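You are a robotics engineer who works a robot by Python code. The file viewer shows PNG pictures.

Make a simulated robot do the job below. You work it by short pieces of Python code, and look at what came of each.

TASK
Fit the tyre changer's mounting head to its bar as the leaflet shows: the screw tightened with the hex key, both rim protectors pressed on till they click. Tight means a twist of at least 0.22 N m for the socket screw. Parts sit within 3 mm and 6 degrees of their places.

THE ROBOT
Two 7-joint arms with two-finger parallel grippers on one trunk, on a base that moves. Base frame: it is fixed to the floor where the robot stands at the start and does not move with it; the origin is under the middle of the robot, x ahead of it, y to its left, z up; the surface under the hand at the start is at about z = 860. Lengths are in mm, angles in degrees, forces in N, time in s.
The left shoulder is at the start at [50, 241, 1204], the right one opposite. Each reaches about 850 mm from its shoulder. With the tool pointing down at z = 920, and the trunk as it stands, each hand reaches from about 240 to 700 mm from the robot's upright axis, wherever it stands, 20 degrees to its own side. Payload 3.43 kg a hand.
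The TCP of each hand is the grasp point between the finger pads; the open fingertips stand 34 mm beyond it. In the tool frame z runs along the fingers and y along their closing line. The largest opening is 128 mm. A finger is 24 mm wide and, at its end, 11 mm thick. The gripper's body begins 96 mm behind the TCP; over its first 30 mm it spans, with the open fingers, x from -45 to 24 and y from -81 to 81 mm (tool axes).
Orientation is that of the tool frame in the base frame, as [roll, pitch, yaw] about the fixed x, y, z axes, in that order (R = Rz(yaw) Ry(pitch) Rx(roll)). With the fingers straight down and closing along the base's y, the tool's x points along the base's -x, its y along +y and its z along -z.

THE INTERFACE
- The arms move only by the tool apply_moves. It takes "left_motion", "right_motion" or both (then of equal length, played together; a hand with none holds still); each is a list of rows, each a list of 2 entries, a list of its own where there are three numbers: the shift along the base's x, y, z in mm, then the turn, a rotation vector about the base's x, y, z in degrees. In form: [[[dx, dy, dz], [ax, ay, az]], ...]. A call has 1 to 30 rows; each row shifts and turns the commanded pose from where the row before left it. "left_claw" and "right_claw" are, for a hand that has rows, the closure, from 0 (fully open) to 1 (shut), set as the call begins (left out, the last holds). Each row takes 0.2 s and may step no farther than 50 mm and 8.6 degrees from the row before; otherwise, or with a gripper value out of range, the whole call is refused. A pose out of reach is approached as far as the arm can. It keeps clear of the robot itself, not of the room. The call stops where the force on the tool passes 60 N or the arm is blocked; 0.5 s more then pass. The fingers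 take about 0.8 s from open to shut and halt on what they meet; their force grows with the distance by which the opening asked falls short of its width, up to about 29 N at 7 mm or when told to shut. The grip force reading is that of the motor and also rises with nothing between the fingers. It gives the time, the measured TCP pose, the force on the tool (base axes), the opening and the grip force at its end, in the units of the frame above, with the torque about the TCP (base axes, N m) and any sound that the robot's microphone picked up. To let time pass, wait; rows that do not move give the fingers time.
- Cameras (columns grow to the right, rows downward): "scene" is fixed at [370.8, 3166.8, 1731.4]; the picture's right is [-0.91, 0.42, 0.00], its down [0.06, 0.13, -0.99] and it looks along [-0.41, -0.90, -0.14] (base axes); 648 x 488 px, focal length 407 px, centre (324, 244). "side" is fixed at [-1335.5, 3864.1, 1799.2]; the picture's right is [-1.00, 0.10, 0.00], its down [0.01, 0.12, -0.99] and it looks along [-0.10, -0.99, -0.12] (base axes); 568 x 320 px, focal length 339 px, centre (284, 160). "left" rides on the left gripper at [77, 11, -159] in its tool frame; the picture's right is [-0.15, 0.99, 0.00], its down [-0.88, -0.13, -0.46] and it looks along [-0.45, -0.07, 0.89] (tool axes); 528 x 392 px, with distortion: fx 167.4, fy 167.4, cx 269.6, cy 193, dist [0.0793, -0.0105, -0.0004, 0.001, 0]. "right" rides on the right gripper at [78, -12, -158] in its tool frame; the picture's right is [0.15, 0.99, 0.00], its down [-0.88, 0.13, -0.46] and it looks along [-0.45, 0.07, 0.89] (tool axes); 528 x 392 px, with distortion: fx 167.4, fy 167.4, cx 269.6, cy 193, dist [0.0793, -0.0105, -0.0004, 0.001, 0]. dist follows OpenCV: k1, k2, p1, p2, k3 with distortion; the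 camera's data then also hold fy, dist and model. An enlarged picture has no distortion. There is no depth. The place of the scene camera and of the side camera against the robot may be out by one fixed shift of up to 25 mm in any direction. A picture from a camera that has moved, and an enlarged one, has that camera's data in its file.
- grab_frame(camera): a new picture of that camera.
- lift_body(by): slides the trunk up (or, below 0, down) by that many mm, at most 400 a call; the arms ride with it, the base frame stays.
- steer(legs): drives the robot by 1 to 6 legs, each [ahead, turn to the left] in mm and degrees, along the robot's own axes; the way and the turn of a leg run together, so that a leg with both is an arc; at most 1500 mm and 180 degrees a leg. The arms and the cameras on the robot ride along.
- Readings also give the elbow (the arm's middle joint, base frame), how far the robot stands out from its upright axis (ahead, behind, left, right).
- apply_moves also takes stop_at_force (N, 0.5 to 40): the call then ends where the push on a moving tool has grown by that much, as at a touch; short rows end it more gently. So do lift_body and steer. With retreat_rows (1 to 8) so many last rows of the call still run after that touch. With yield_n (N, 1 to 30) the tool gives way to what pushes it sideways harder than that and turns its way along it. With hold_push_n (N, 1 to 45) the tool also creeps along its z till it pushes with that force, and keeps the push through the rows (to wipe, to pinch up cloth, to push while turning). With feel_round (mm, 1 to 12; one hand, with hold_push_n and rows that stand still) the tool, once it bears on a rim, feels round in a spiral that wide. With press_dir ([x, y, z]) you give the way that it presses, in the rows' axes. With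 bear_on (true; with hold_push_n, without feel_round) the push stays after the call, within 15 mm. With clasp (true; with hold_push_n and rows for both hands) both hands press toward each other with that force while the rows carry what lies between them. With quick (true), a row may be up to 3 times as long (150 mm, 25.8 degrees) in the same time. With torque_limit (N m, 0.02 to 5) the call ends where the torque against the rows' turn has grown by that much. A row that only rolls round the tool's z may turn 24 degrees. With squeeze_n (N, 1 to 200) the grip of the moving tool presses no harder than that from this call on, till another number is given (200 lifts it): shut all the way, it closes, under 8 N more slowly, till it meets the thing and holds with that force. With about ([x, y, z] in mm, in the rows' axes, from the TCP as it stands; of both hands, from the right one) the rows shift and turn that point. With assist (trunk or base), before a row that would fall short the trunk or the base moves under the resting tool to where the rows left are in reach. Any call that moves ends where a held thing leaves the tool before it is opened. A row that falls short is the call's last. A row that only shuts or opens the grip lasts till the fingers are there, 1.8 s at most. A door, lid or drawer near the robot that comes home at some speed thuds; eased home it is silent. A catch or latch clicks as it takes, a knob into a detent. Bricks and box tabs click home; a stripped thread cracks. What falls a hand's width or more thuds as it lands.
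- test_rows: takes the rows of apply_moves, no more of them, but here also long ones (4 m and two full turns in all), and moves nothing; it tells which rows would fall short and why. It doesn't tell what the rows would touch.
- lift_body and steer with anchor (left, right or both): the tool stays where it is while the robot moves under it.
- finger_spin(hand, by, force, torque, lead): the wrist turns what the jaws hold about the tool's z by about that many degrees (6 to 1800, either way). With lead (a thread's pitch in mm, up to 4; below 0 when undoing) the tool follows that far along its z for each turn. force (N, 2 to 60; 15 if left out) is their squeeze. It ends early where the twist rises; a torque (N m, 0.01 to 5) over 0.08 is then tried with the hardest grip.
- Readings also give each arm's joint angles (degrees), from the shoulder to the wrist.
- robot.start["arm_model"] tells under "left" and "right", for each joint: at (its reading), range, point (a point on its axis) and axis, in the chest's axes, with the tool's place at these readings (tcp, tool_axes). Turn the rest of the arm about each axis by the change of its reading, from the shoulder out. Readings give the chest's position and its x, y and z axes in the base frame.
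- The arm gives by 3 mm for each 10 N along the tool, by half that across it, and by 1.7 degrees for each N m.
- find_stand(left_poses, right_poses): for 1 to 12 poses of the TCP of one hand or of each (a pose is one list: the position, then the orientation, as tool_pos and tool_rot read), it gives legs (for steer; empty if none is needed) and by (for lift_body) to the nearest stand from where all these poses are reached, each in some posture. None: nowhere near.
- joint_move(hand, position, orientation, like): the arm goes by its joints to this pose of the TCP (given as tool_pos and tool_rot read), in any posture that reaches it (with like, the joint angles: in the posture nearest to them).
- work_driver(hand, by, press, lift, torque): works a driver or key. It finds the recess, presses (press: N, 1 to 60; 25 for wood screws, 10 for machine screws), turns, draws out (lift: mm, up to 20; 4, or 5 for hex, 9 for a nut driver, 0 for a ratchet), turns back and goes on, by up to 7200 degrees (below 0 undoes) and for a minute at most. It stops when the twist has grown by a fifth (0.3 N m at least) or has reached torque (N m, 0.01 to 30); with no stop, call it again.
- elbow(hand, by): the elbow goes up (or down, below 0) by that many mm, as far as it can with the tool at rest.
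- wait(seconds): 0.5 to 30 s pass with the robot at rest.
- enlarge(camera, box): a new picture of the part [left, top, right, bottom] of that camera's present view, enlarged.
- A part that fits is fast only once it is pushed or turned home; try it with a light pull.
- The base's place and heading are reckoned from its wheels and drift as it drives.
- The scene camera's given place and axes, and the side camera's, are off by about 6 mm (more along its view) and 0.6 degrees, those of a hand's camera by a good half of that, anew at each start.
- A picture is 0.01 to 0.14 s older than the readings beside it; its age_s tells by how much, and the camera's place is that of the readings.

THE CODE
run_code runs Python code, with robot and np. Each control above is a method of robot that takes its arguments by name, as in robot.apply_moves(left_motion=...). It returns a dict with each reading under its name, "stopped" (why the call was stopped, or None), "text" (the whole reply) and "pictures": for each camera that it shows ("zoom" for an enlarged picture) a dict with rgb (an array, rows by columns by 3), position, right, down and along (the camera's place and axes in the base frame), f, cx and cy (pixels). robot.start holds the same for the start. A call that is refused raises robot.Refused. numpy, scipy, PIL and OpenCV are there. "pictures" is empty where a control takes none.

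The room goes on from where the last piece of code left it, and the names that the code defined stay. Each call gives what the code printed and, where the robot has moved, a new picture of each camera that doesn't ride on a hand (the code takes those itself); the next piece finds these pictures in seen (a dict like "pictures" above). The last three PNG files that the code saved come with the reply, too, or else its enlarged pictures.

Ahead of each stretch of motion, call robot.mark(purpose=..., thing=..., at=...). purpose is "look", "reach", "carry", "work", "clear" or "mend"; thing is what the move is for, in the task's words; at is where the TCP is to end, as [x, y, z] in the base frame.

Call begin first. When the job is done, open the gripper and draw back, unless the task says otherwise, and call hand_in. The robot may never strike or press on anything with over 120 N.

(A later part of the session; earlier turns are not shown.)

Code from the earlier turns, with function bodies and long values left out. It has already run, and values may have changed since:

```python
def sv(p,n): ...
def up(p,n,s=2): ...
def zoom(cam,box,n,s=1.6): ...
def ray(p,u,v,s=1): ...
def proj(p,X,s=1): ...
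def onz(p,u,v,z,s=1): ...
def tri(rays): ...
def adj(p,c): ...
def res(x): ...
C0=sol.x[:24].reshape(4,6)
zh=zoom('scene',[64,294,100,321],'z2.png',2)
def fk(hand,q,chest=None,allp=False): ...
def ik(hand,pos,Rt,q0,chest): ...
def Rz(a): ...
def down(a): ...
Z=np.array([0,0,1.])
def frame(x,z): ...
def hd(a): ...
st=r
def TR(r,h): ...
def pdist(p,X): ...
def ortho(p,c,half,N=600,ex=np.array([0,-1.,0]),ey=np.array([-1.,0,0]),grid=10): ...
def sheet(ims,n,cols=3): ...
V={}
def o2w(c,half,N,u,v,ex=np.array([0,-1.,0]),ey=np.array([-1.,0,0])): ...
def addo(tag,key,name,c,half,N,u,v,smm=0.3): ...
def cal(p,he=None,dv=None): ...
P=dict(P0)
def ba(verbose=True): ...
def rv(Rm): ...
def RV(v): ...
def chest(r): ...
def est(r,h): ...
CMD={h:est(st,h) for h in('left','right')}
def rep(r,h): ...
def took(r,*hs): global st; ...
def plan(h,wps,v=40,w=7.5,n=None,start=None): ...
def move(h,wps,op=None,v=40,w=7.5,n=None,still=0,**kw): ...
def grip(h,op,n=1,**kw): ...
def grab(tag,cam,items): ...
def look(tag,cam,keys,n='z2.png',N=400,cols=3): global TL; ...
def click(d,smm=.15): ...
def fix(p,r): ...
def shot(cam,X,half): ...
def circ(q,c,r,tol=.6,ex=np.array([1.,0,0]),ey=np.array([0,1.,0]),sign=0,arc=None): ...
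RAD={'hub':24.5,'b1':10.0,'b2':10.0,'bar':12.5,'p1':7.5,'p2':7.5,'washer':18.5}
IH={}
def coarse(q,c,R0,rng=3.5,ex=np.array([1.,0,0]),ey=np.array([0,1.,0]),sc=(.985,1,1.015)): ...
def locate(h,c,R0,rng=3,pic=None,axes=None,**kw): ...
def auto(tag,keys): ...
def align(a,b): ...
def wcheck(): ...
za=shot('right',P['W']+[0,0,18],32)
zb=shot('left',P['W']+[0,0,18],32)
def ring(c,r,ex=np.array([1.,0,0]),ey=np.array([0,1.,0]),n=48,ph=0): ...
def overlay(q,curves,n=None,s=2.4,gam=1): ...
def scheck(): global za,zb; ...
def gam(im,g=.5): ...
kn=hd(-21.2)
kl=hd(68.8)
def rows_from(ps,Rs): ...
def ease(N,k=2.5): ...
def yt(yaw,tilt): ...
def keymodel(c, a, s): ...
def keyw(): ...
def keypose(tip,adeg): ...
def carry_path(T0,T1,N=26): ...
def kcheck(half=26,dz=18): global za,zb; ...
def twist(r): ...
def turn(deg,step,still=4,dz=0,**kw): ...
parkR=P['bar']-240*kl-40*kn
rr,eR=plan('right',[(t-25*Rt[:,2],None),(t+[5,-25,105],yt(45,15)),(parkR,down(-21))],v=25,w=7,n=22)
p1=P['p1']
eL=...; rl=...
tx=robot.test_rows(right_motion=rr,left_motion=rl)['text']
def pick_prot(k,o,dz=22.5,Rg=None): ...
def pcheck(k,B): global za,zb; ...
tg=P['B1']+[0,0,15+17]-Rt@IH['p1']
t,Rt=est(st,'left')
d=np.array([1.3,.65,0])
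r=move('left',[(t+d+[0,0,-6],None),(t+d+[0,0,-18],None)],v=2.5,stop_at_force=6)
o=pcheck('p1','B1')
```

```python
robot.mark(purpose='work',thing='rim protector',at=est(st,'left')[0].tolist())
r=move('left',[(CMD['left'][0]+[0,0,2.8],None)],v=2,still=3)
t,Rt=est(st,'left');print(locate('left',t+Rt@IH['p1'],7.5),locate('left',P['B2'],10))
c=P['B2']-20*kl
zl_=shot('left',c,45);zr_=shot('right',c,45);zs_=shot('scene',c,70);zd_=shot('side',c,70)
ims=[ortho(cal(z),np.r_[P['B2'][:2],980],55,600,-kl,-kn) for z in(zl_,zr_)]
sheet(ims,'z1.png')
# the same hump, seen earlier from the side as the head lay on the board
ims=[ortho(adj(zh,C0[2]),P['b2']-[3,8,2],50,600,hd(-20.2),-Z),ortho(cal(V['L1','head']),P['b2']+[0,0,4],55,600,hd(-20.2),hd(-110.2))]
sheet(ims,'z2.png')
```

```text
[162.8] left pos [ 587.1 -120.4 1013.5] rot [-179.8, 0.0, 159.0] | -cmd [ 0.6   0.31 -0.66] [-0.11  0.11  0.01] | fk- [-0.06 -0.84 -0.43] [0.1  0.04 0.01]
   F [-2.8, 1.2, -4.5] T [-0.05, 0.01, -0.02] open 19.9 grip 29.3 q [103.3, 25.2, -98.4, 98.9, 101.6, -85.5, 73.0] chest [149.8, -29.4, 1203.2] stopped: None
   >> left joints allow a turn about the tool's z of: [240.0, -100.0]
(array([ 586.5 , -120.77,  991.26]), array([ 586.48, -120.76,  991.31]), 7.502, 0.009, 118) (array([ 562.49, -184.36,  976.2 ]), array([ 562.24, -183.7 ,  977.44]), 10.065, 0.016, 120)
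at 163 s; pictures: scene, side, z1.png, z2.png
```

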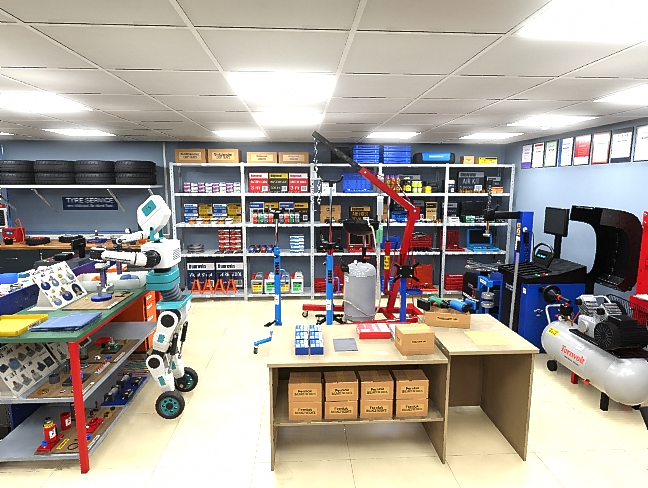

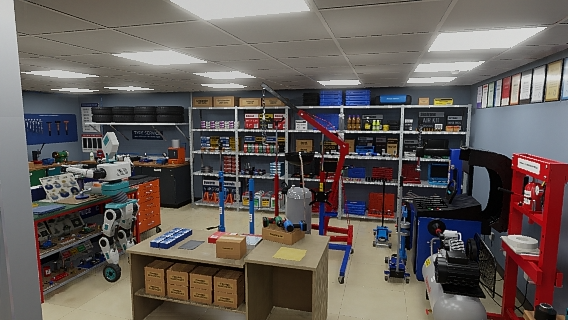

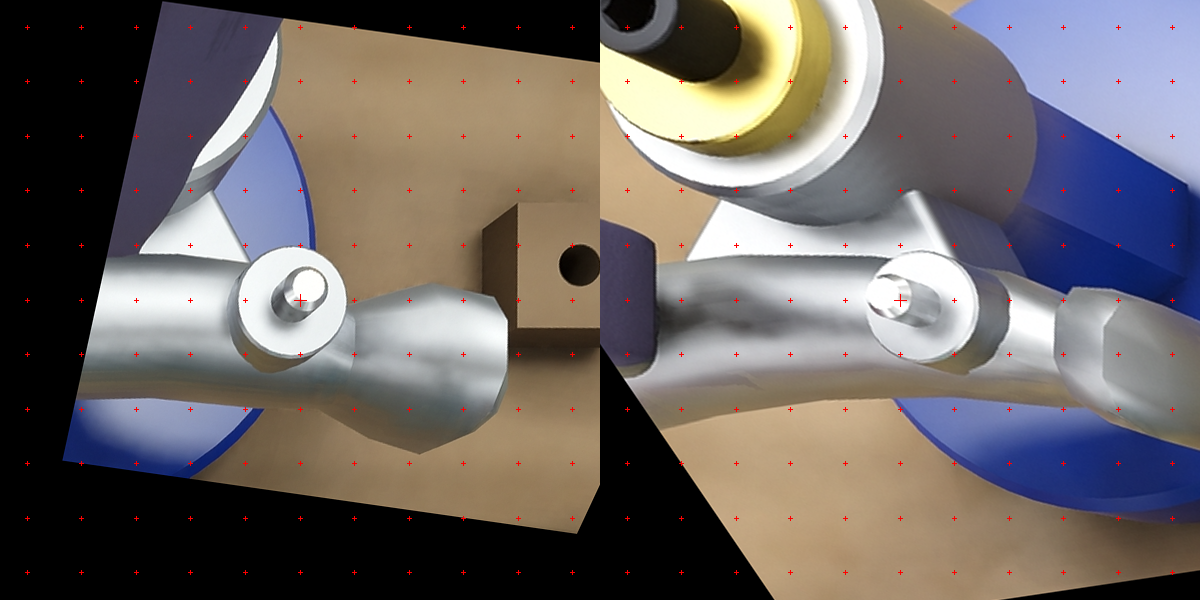

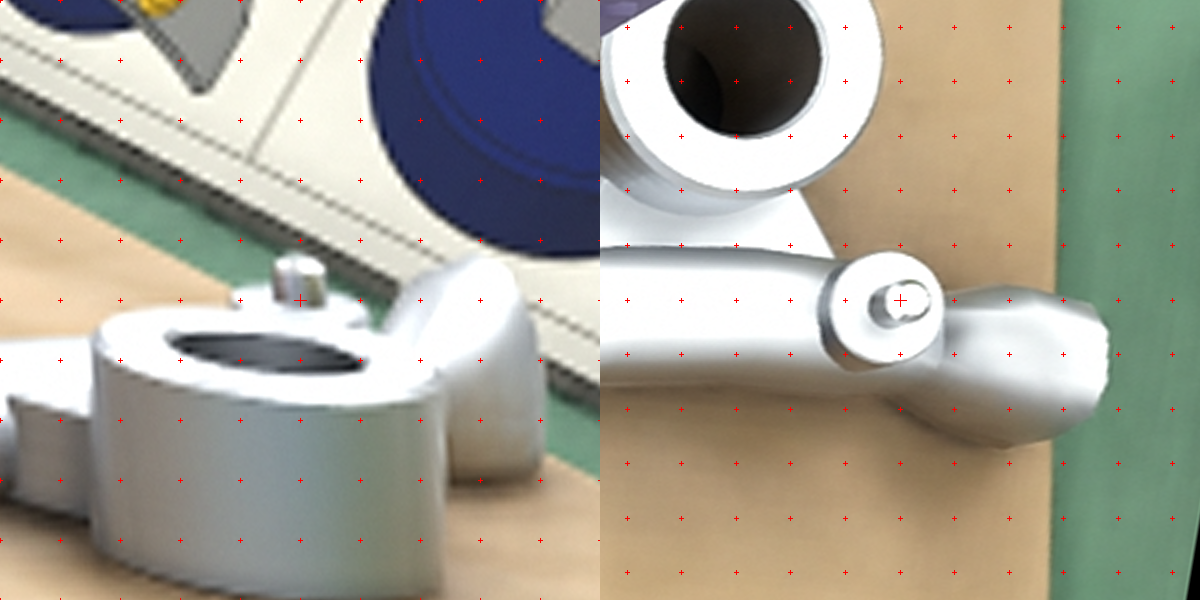

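```python
t,Rt=est(st,'left')
robot.mark(purpose='clear',thing='rim protector',at=(t+[0,0,30]).tolist())
r=grip('left',38)
CMD['left']=est(st,'left');t=CMD['left'][0];p2=P['p2']
wps=[(t+[0,0,28],None),([650,-166,1050],down(-6)),([p2[0]-3,p2[1]+1,1000],down(4)),([p2[0],p2[1],926],down(4))]
rows,_=plan('left',wps+[([p2[0],p2[1],908],None)],v=30);tx=robot.test_rows(left_motion=rows)['text'];print(tx);assert tx.startswith('every row')
robot.mark(purpose='reach',thing='rim protector',at=[p2[0],p2[1],909])
r=move('left',wps,v=28)
o=locate('left',P['p2'],7.5);print(o,est(st,'left')[0])
up(robot.grab_frame(camera='left')['pictures']['left'],'z1.png');up(shot('scene',P['bar'],130),'z2.png')
```

```text
[164.0] left pos [ 587.2 -120.3 1013.5] rot [-179.8, 0.1, 159.0] | -cmd [ 0.7   0.41 -0.66] [-0.15  0.02  0.01] | fk- [-0.35 -0.35 -0.6 ] [0.15 0.05 0.  ]
   F [-0.3, -0.5, 1.1] T [-0.01, -0.03, -0.02] open 37.6 grip 0.1 q [103.3, 25.3, -98.4, 99.1, 101.5, -85.5, 73.1] chest [149.7, -29.4, 1203.2] stopped: None
   >> left joints allow a turn about the tool's z of: [240.0, -100.0]
every row is in reach
[166.9] left pos [ 712.4 -203.9  927.4] rot [179.7, -0.1, -175.9] | -cmd [-1.14  0.27  1.4 ] [0.29 0.12 0.1 ] | fk- [ 0.05 -0.02 -0.98] [0.01 0.1  0.05]
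   F [0.2, 0.8, -0.8] T [0.04, 0.02, -0.02] open 37.6 grip 0.1 q [90.7, 2.4, -102.5, 46.8, 99.2, -81.8, 69.4] chest [149.7, -29.4, 1203.7] stopped: None
   >> left joints allow a turn about the tool's z of: [240.0, -100.0]
(array([ 713.7 , -203.72,  885.36]), array([ 713.69, -203.72,  885.39]), 7.501, 0.015, 120) [ 712.42 -203.91  926.91]
at 167 s; pictures: scene, side, z1.png, z2.png
```

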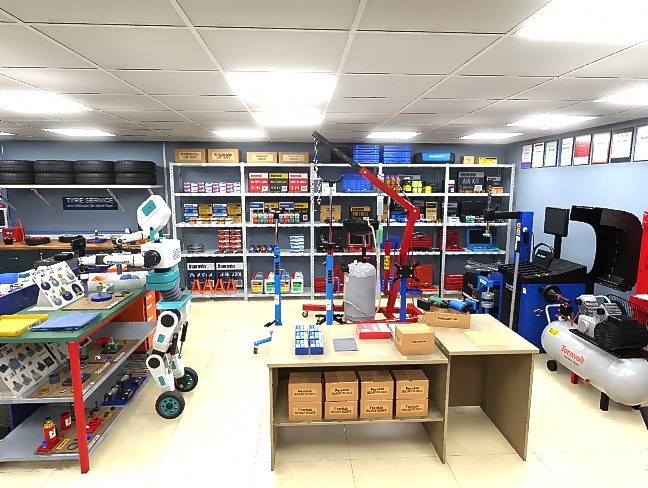

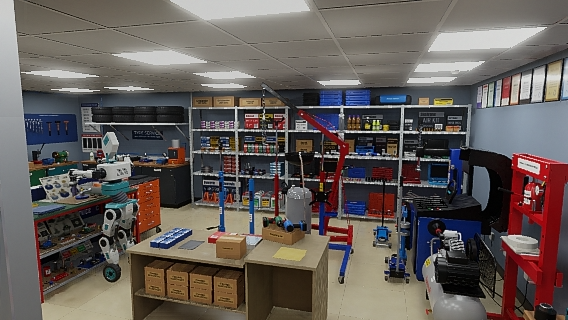

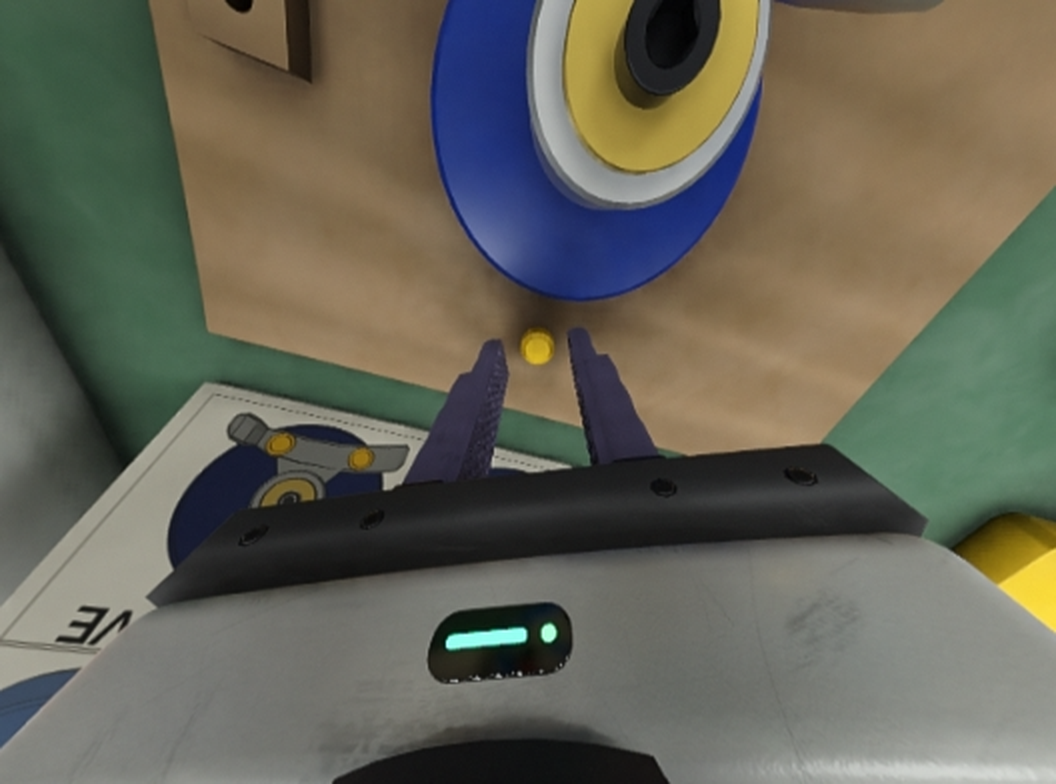

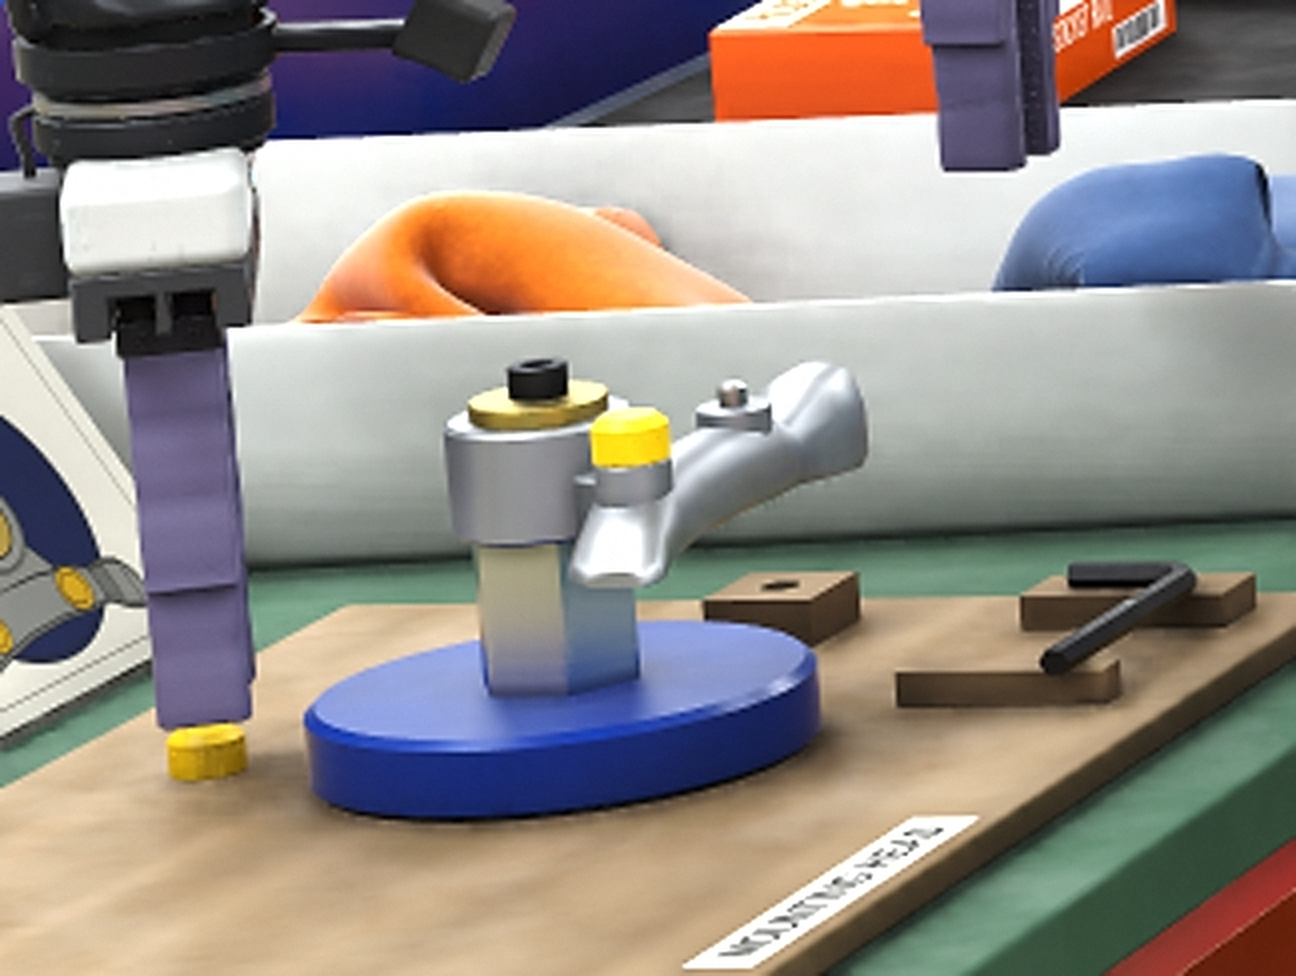

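```python
t,Rt=pick_prot('p2',o,24,down(4))
P['B2']=np.array([561.7,-183.8,976.4])
tg=P['B2']+[0,0,15+17]-Rt@IH['p2']
wps=[(t+[0,0,95],None),([665,-207,1052],None),([595,-196,1050],None),(tg,None)]
rows,_=plan('left',wps+[(tg-[0,0,19],None)],v=30);tx=robot.test_rows(left_motion=rows)['text'];print(tx);assert tx.startswith('every row')
robot.mark(purpose='carry',thing='rim protector',at=(tg-[0,0,17]).tolist())
r=move('left',wps,v=30)
o=pcheck('p2','B2')
```

```text
[168.0] left pos [ 714.3 -204.6  908.7] rot [180.0, 0.2, -175.9] | -cmd [ 0.6  -0.88 -0.67] [ 0.01 -0.2   0.1 ] | fk- [-0.06 -0.03 -0.57] [ 0.11 -0.02 -0.09]
   F [-0.7, 0.3, -0.2] T [0.01, 0.01, -0.02] open 37.6 grip 0.1 q [88.8, 2.0, -102.8, 45.9, 97.9, -80.0, 69.0] chest [149.7, -29.2, 1203.7] stopped: None
   >> left joints allow a turn about the tool's z of: [240.0, -100.0]
[168.7] left pos [ 714.3 -204.6  908.7] rot [180.0, 0.2, -175.9] | -cmd [ 0.6  -0.88 -0.67] [ 0.01 -0.2   0.1 ] | fk- [1.1  0.52 0.35] [ 0.08 -0.11  0.11]
   F [0.6, -0.3, 0.7] T [-0.01, -0.01, 0.01] open 19.7 grip 29.0 q [88.9, 2.1, -102.8, 45.9, 97.9, -80.0, 69.1] chest [149.7, -29.4, 1203.7] stopped: None
   >> left joints allow a turn about the tool's z of: [240.0, -100.0]
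(array([ 714.33, -204.4 ,  885.37]), array([ 714.36, -204.41,  885.3 ]), 7.497, 0.009, 113) [ 0.61 -0.04 23.54]
every row is in reach
[172.1] left pos [ 561.6 -183.7 1033. ] rot [180.0, 0.2, -175.9] | -cmd [-0.6   0.04  1.06] [-0.04  0.06 -0.06] | fk- [0.36 0.15 0.03] [ 0.06 -0.01 -0.02]
   F [0.9, 0.0, -0.9] T [0.03, 0.0, 0.04] open 19.7 grip 28.9 q [105.8, 13.2, -97.9, 90.2, 105.2, -86.0, 101.1] chest [149.8, -29.4, 1203.3] stopped: None
   >> left joints allow a turn about the tool's z of: [270.0, -100.0]
cap (array([ 561.29, -183.68, 1009.48]), array([ 561.23, -183.68, 1009.63]), 7.506, 0.011, 112) [ 0.58 -0.03 23.54] [ 0.64 -0.02 23.39]
B1 [ 585.8 -120.7  976.2] (array([ 586.3 , -120.42,  976.2 ]), array([ 580.76, -123.54,  987.93]), 10.589, 0.017, 65)
B2 [ 561.7 -183.8  976.4] (array([ 560.81, -183.84,  976.4 ]), array([ 562.14, -183.97,  972.59]), 9.823, 0.05, 67)
S [ 613.9  -171.95  997.4 ] (array([ 613.46, -172.36,  997.4 ]), array([ 613.18, -172.37,  997.81]), 4.74, 0.025, 107)
at 172 s; pictures: scene, side, z1.png
```

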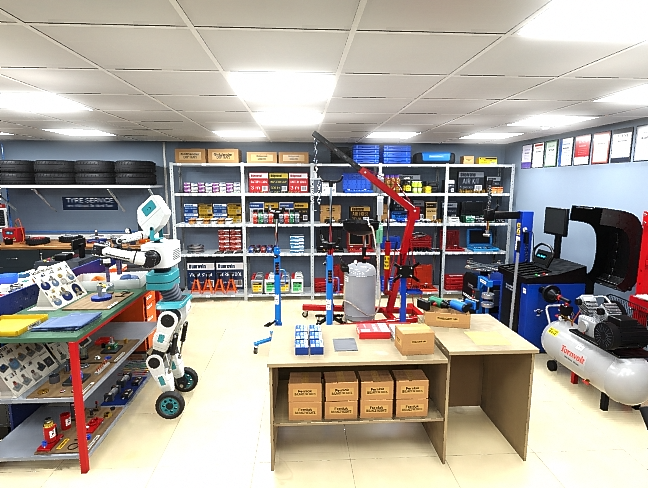

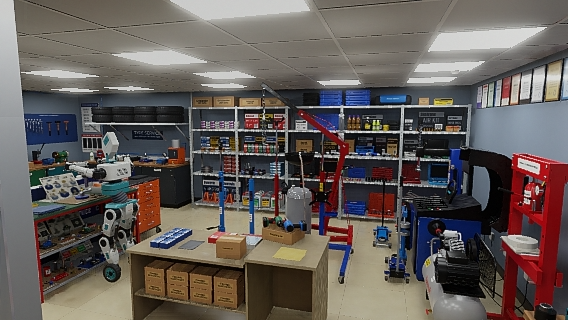

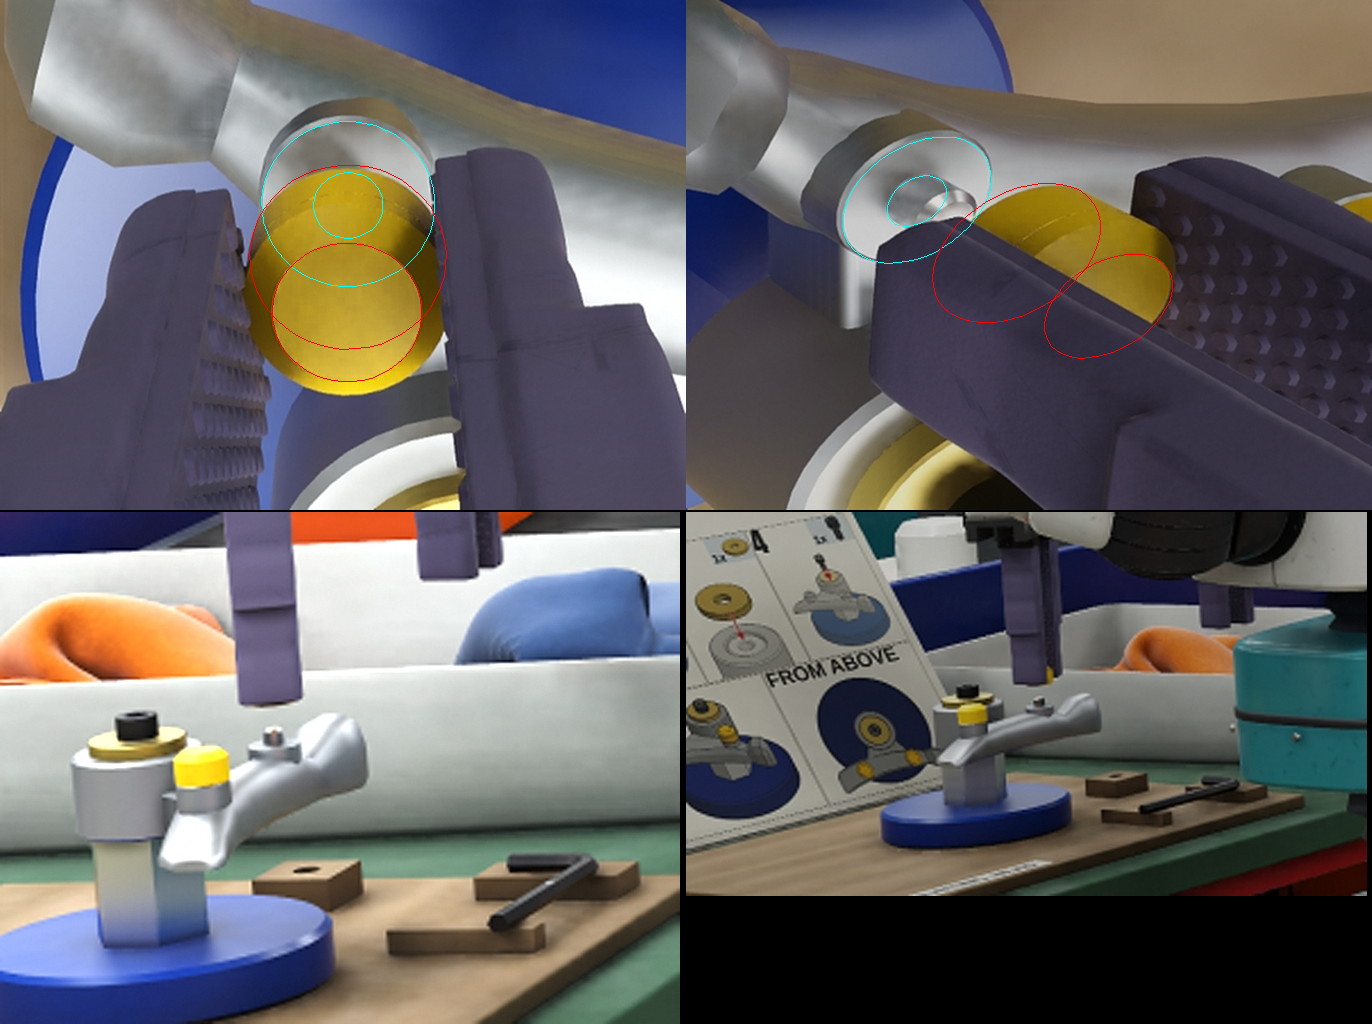

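```python
t,Rt=est(st,'left');CMD['left']=(t,Rt);d=np.array([.2,-.2,0])
robot.mark(purpose='work',thing='rim protector',at=(t+d-[0,0,18]).tolist())
r=move('left',[(t+d+[0,0,-6],None),(t+d+[0,0,-20],None)],v=2.5,stop_at_force=10)
o=pcheck('p2','B2')
```

```text
[174.9] left pos [ 563.1 -184.8 1019.4] rot [179.8, 0.1, -176.1] | -cmd [ 1.12 -0.97  6.38] [ 0.16  0.12 -0.19] | fk- [ 0.42 -0.47  0.23] [-0.06 -0.03  0.12]
   F [-0.5, 1.3, 1.1] T [0.1, 0.06, 0.01] open 19.7 grip 29.2 q [104.3, 12.9, -98.5, 89.9, 103.9, -85.1, 101.0] chest [149.4, -29.2, 1203.2] stopped: stopped in row 11 (left hand): the force on the tool changed by as much as was asked; the commanded pose now lies on the row's line, as far along as the tool got
   >> left joints allow a turn about the tool's z of: [270.0, -100.0]
   >> stopped in row 11 (left hand): the force on the tool changed by as much as was asked; the commanded pose now lies on the row's line, as far along as the tool got
cap (array([ 562.75, -185.04,  995.98]), array([ 562.77, -185.04,  995.92]), 7.498, 0.009, 111) [ 0.61 -0.04 23.54] [ 0.59 -0.04 23.6 ]
B1 [ 585.8 -120.7  976.2] (array([ 586.81, -120.7 ,  976.2 ]), array([ 581.38, -123.88,  987.14]), 10.586, 0.016, 63)
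B2 [ 561.7 -183.8  976.4] (array([ 561.84, -184.05,  976.4 ]), array([ 563.19, -184.16,  972.77]), 9.82, 0.031, 97)
S [ 613.9  -171.95  997.4 ] (array([ 613.87, -172.84,  997.4 ]), array([ 615.01, -172.79,  995.79]), 4.687, 0.027, 100)
at 175 s; pictures: scene, side, z1.png
```

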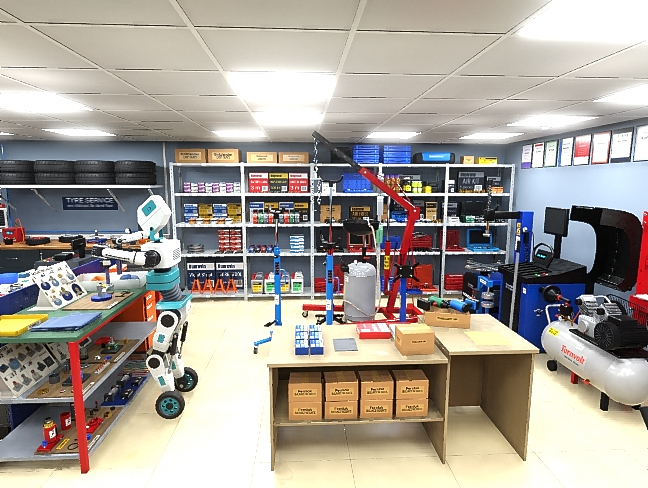

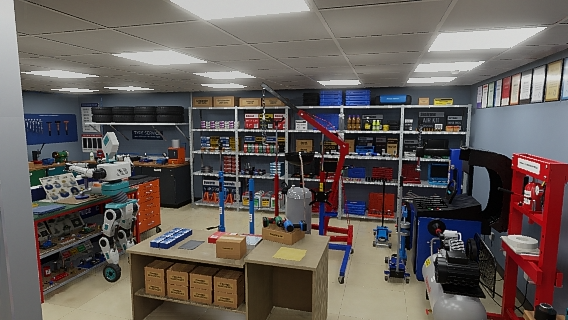

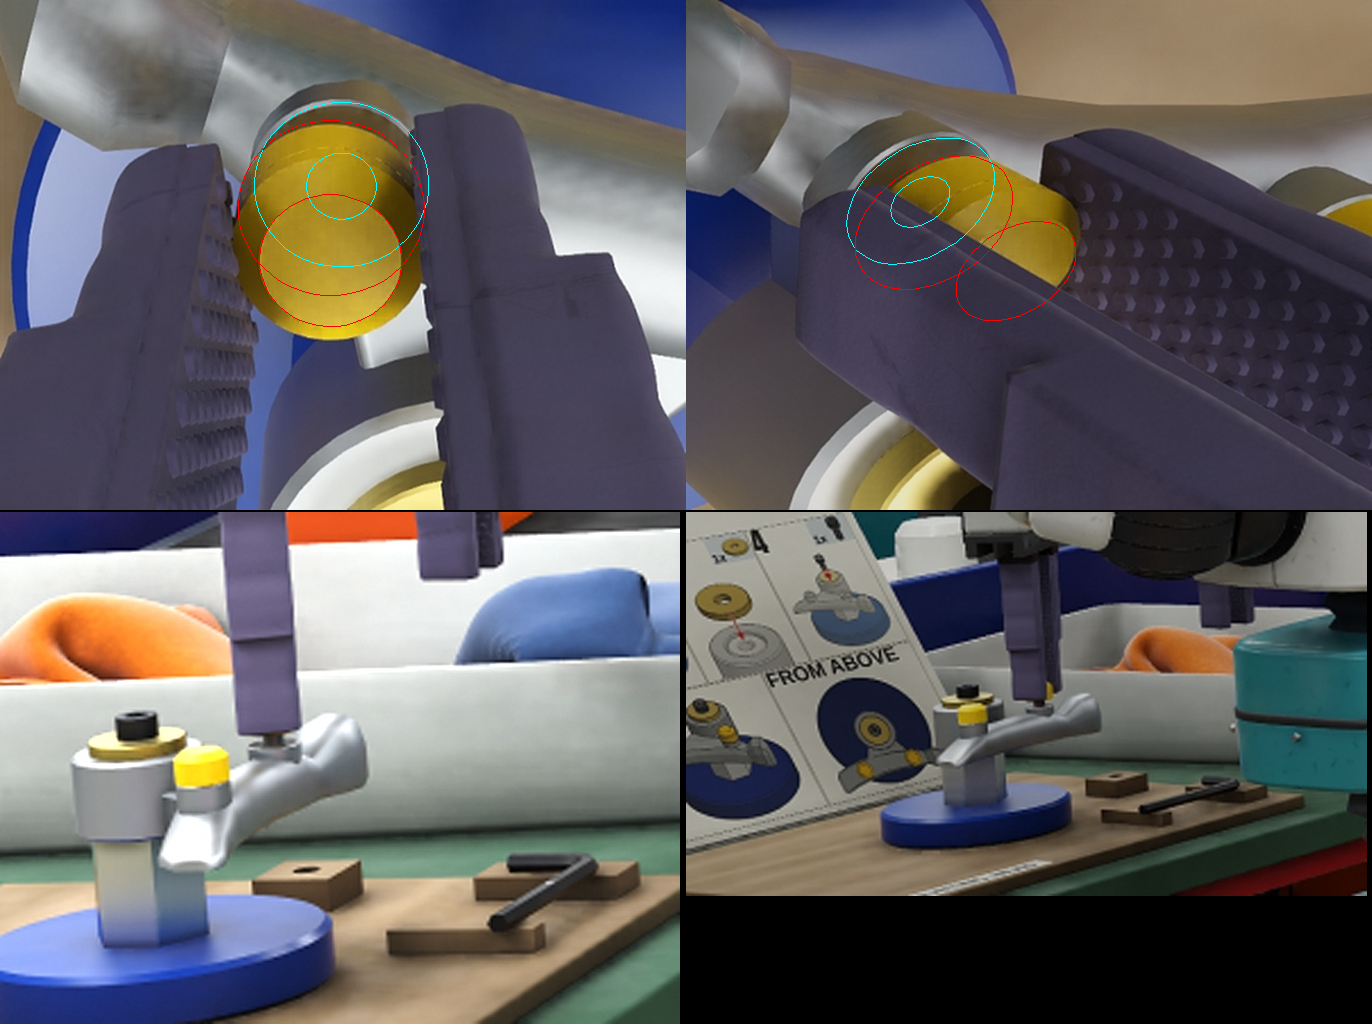

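```python
t,Rt=est(st,'left');CMD['left']=(t,Rt);d=np.array([-.65,.95,0])
rows=[[(d+[0,0,.3]).tolist(),[0,0,0]]]+[[[0,0,-z_],[0,0,0]] for z_ in(.5,1,1.2,1.2,1.2,1,.7)]
r=robot.apply_moves(left_motion=rows,stop_at_force=10);CMD['left']=(t+d+[0,0,-6.5],Rt);took(r,'left')
o=pcheck('p2','B2')
```

```text
[176.7] left pos [ 561.4 -184.5 1014.4] rot [179.8, 0.4, -175.8] | -cmd [-1.26 -0.42  1.39] [ 0.05 -0.28  0.24] | fk- [ 0.82  0.55 -0.51] [-0.05  0.22 -0.14]
   F [0.1, 1.2, 3.8] T [0.1, 0.0, -0.02] open 19.7 grip 28.9 q [103.8, 13.1, -98.8, 90.6, 103.3, -84.6, 101.5] chest [149.5, -29.2, 1203.3] stopped: None
   >> left joints allow a turn about the tool's z of: [270.0, -70.0]
   >> heard: snap
cap (array([ 561.31, -184.23,  990.6 ]), array([ 561.33, -184.23,  990.57]), 7.498, 0.009, 113) [ 0.62 -0.04 23.54] [ 0.6  -0.04 23.57]
B1 [ 585.8 -120.7  976.2] (array([ 585.99, -120.86,  976.2 ]), array([ 580.49, -124.  ,  986.84]), 10.586, 0.015, 65)
B2 [ 561.7 -183.8  976.4] (array([ 560.98, -184.49,  976.4 ]), array([ 559.36, -184.34,  980.56]), 10.221, 0.049, 60)
S [ 613.9  -171.95  997.4 ] (array([ 613.18, -172.87,  997.4 ]), array([ 613.2 , -172.87,  997.36]), 4.729, 0.026, 110)
at 177 s; pictures: scene, side, z1.png
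```

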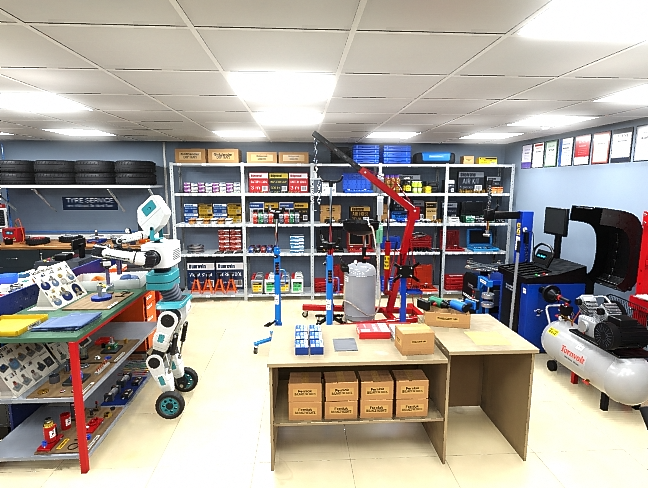

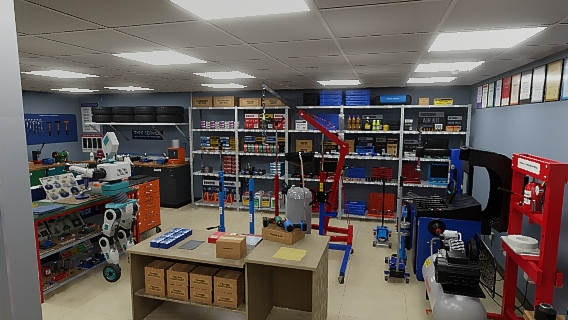

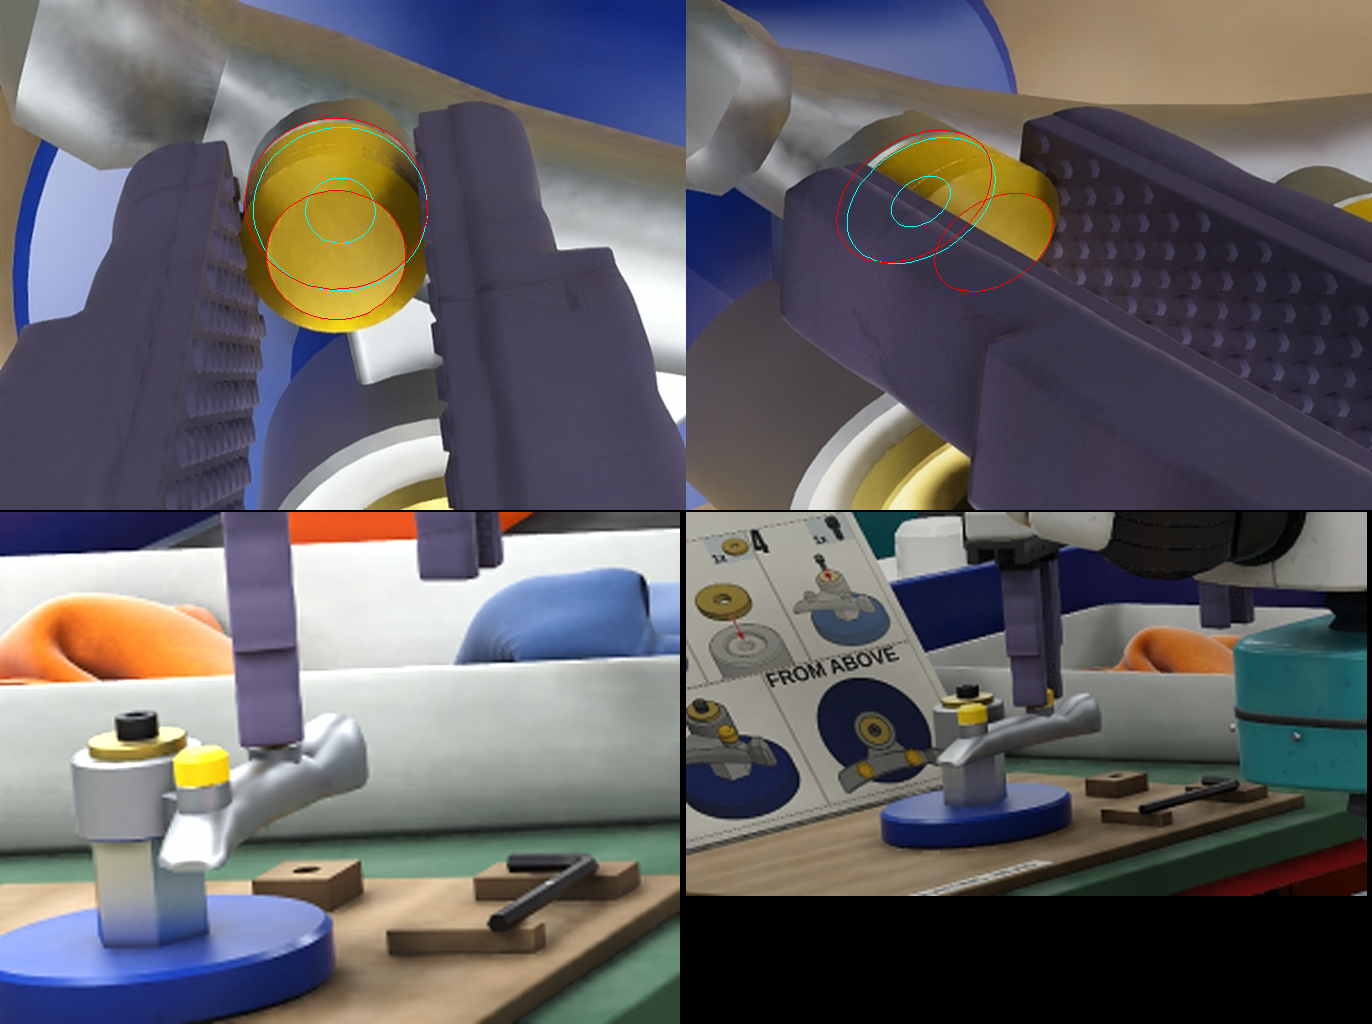

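```python
z0=est(st,'left')[0][2]
r=move('left',[(CMD['left'][0]+[0,0,2.3],None)],v=2,still=3)
print('rise',est(st,'left')[0][2]-z0)
assert r['left_contact_force'][2]<-1.5
end=P['bar']+170*kl-60*kn;end[2]=1110
robot.mark(purpose='clear',thing='rim protector',at=end.tolist())
r=grip('left',29)
CMD['left']=est(st,'left');t=CMD['left'][0]
r=move('left',[(t+[0,0,40],None),(end,down(-15))],v=25)
up(robot.grab_frame(camera='left')['pictures']['left'],'z1.png');up(shot('scene',P['bar']+[-50,0,-20],150),'z2.png')
for h in('left','right'):
    c1=locate(h,P['B1']+[0,0,15],7.5);c2=locate(h,P['B2']+[0,0,14.8],7.5);print(h,c1,c2,np.degrees(np.arctan2(*(c2[0]-c1[0])[1::-1]))+270);print(locate(h,P['S'],4.73))
sheet([overlay(shot(h,P['bar']+[-20,8,0],65),[],s=1.3) for h in('left','right')],'z3.png')
```

```text
[177.8] left pos [ 561.5 -184.5 1014.4] rot [179.9, 0.3, -175.8] | -cmd [-1.16 -0.42 -0.91] [-0.06 -0.19  0.24] | fk- [ 0.78  1.07 -0.57] [ 0.06  0.14 -0.14]
   F [-0.9, -0.4, -2.2] T [0.06, 0.01, -0.01] open 19.7 grip 29.3 q [103.8, 13.2, -98.8, 90.7, 103.3, -84.6, 101.5] chest [149.9, -29.5, 1203.2] stopped: None
   >> left joints allow a turn about the tool's z of: [270.0, -70.0]
rise -0.026135393376307547
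[178.6] left pos [ 562.1 -183.5 1015.7] rot [-179.7, 0.0, -175.9] | -cmd [-0.56  0.58  0.39] [-0.48  0.08  0.14] | fk- [ 0.91 -0.29 -0.63] [ 0.04 -0.05  0.  ]
   F [0.6, -0.1, 0.2] T [-0.01, 0.0, 0.0] open 28.8 grip 0.0 q [103.8, 13.5, -98.6, 90.8, 103.3, -84.4, 101.4] chest [149.7, -29.3, 1203.4] stopped: None
   >> left joints allow a turn about the tool's z of: [270.0, -70.0]
[181.7] left pos [ 620.     7.4 1107.3] rot [-179.9, 0.0, 164.4] | -cmd [ 0.99 -0.25 -2.7 ] [-0.1   0.03 -0.6 ] | fk- [-0.52  0.11  1.63] [-0.05 -0.01  0.11]
   F [-0.2, -1.1, 0.3] T [-0.01, 0.0, 0.0] open 28.8 grip 0.0 q [111.5, 46.9, -91.1, 105.7, 108.3, -99.8, 66.4] chest [149.8, -29.3, 1203.4] stopped: None
   >> left joints allow a turn about the tool's z of: [240.0, -110.0]
left (array([ 586.19, -120.21,  991.2 ]), array([ 586.34, -120.9 ,  990.01]), 7.467, 0.009, 120) (array([ 562.03, -183.11,  991.2 ]), array([ 561.81, -178.19,  997.19]), 7.669, 0.048, 72) 158.98302606809315
(array([ 613.76, -172.18,  997.4 ]), array([ 613.82, -172.39,  997.15]), 4.725, 0.026, 118)
right (array([ 584.91, -121.94,  991.2 ]), array([ 585.47, -121.15,  990.5 ]), 7.475, 0.017, 117) (array([ 560.87, -184.73,  991.2 ]), array([ 561.48, -184.  ,  990.32]), 7.469, 0.01, 116) 159.05684435172685
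(array([ 613.03, -172.94,  997.4 ]), array([ 613.17, -172.81,  997.26]), 4.727, 0.016, 118)
at 182 s; pictures: scene, side, z1.png, z2.png, z3.png
```

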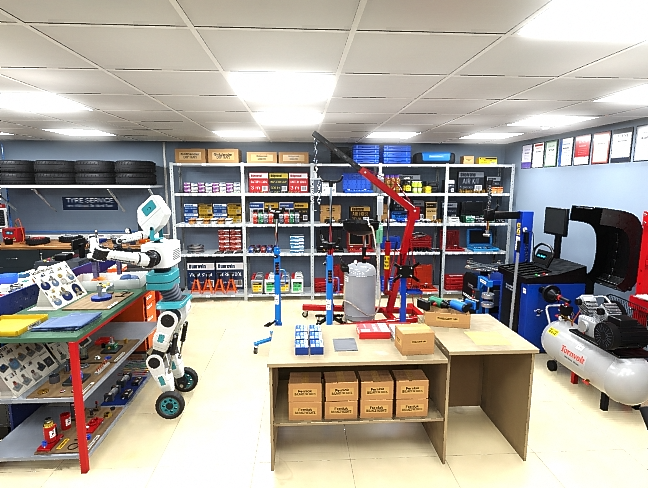

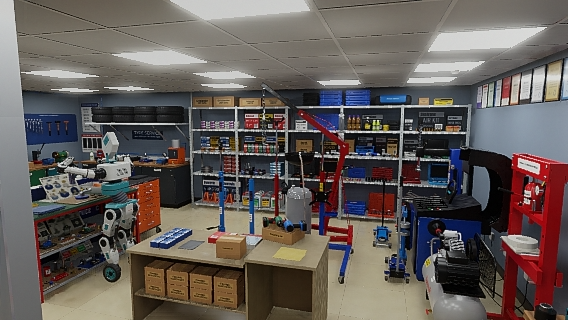

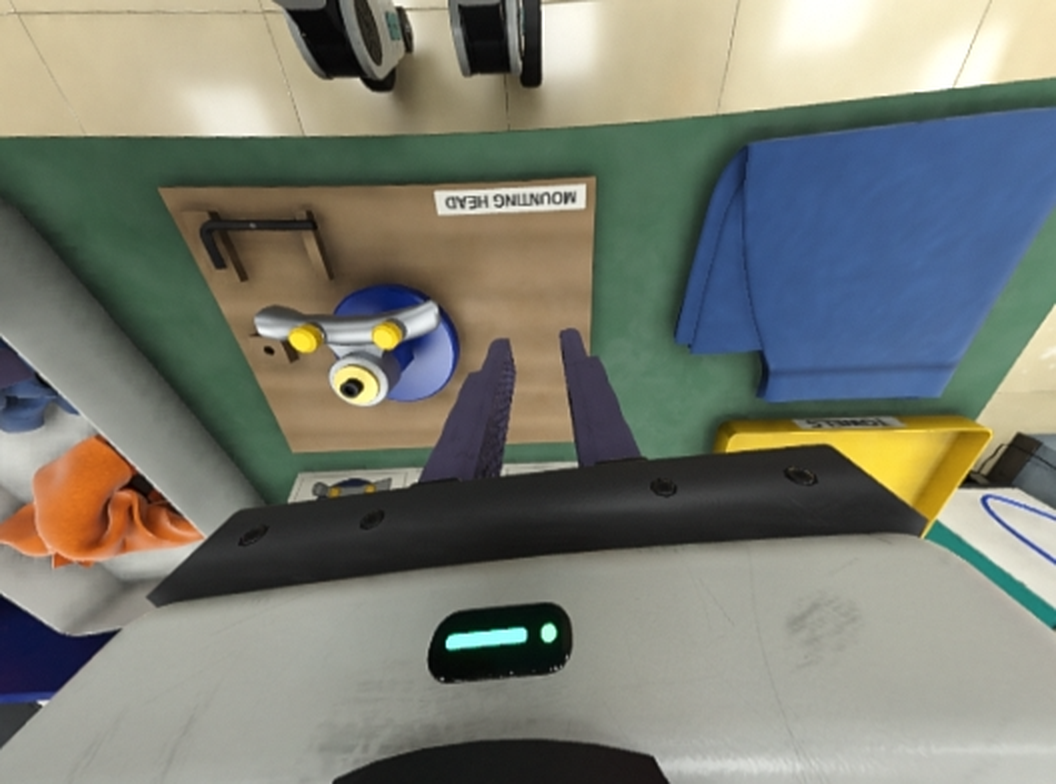

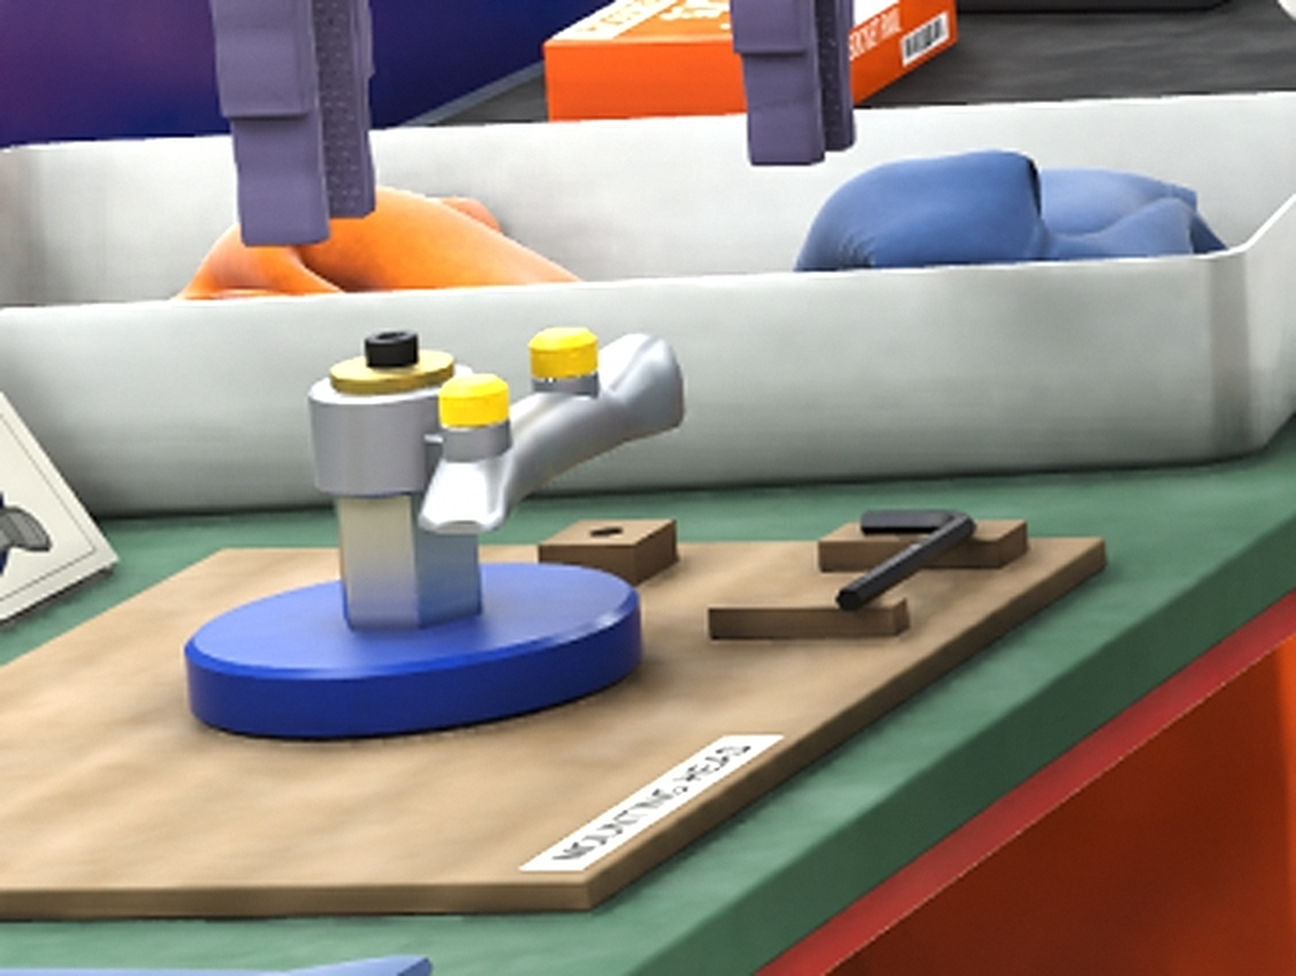

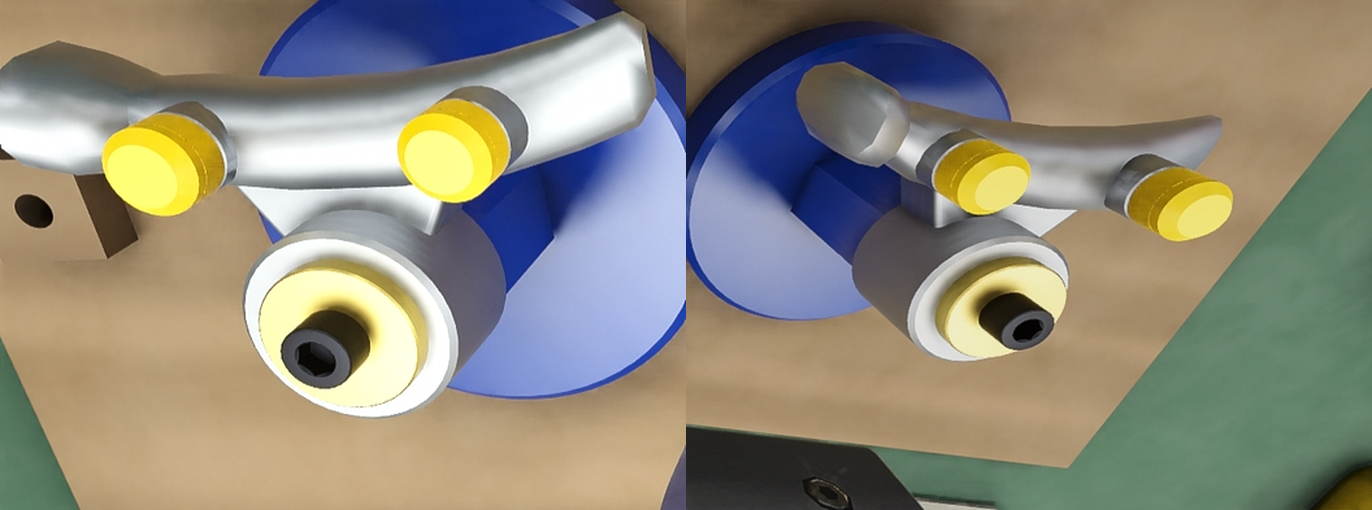

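```python
robot.mark(purpose='clear',thing='mounting head',at=(est(st,'left')[0]+[0,0,30]).tolist())
r=robot.apply_moves(left_motion=[[[0,0,z_],[0,0,0]] for z_ in(4,7,8,7,4)],right_motion=[[[0,0,z_*3],[0,0,0]] for z_ in(4,7,8,7,4)],left_claw=0,right_claw=0);took(r)
print(r['stopped'],r['left_opening'],r['right_opening'])
z=shot('left',P['S'],10);o=locate('left',P['S'],4.73,pic=z);print(o)
sheet([gam(ortho(cal(z),o[0],9,600,grid=0)),overlay(shot('side',P['bar']+[0,0,-20],190),[],s=1.4)],'z1.png')
```

```text
None 127.9 127.9
(array([ 613.86, -172.48,  997.4 ]), array([ 613.46, -171.13,  999.3 ]), 4.76, 0.024, 115)
at 183 s; pictures: scene, side, z1.png
```

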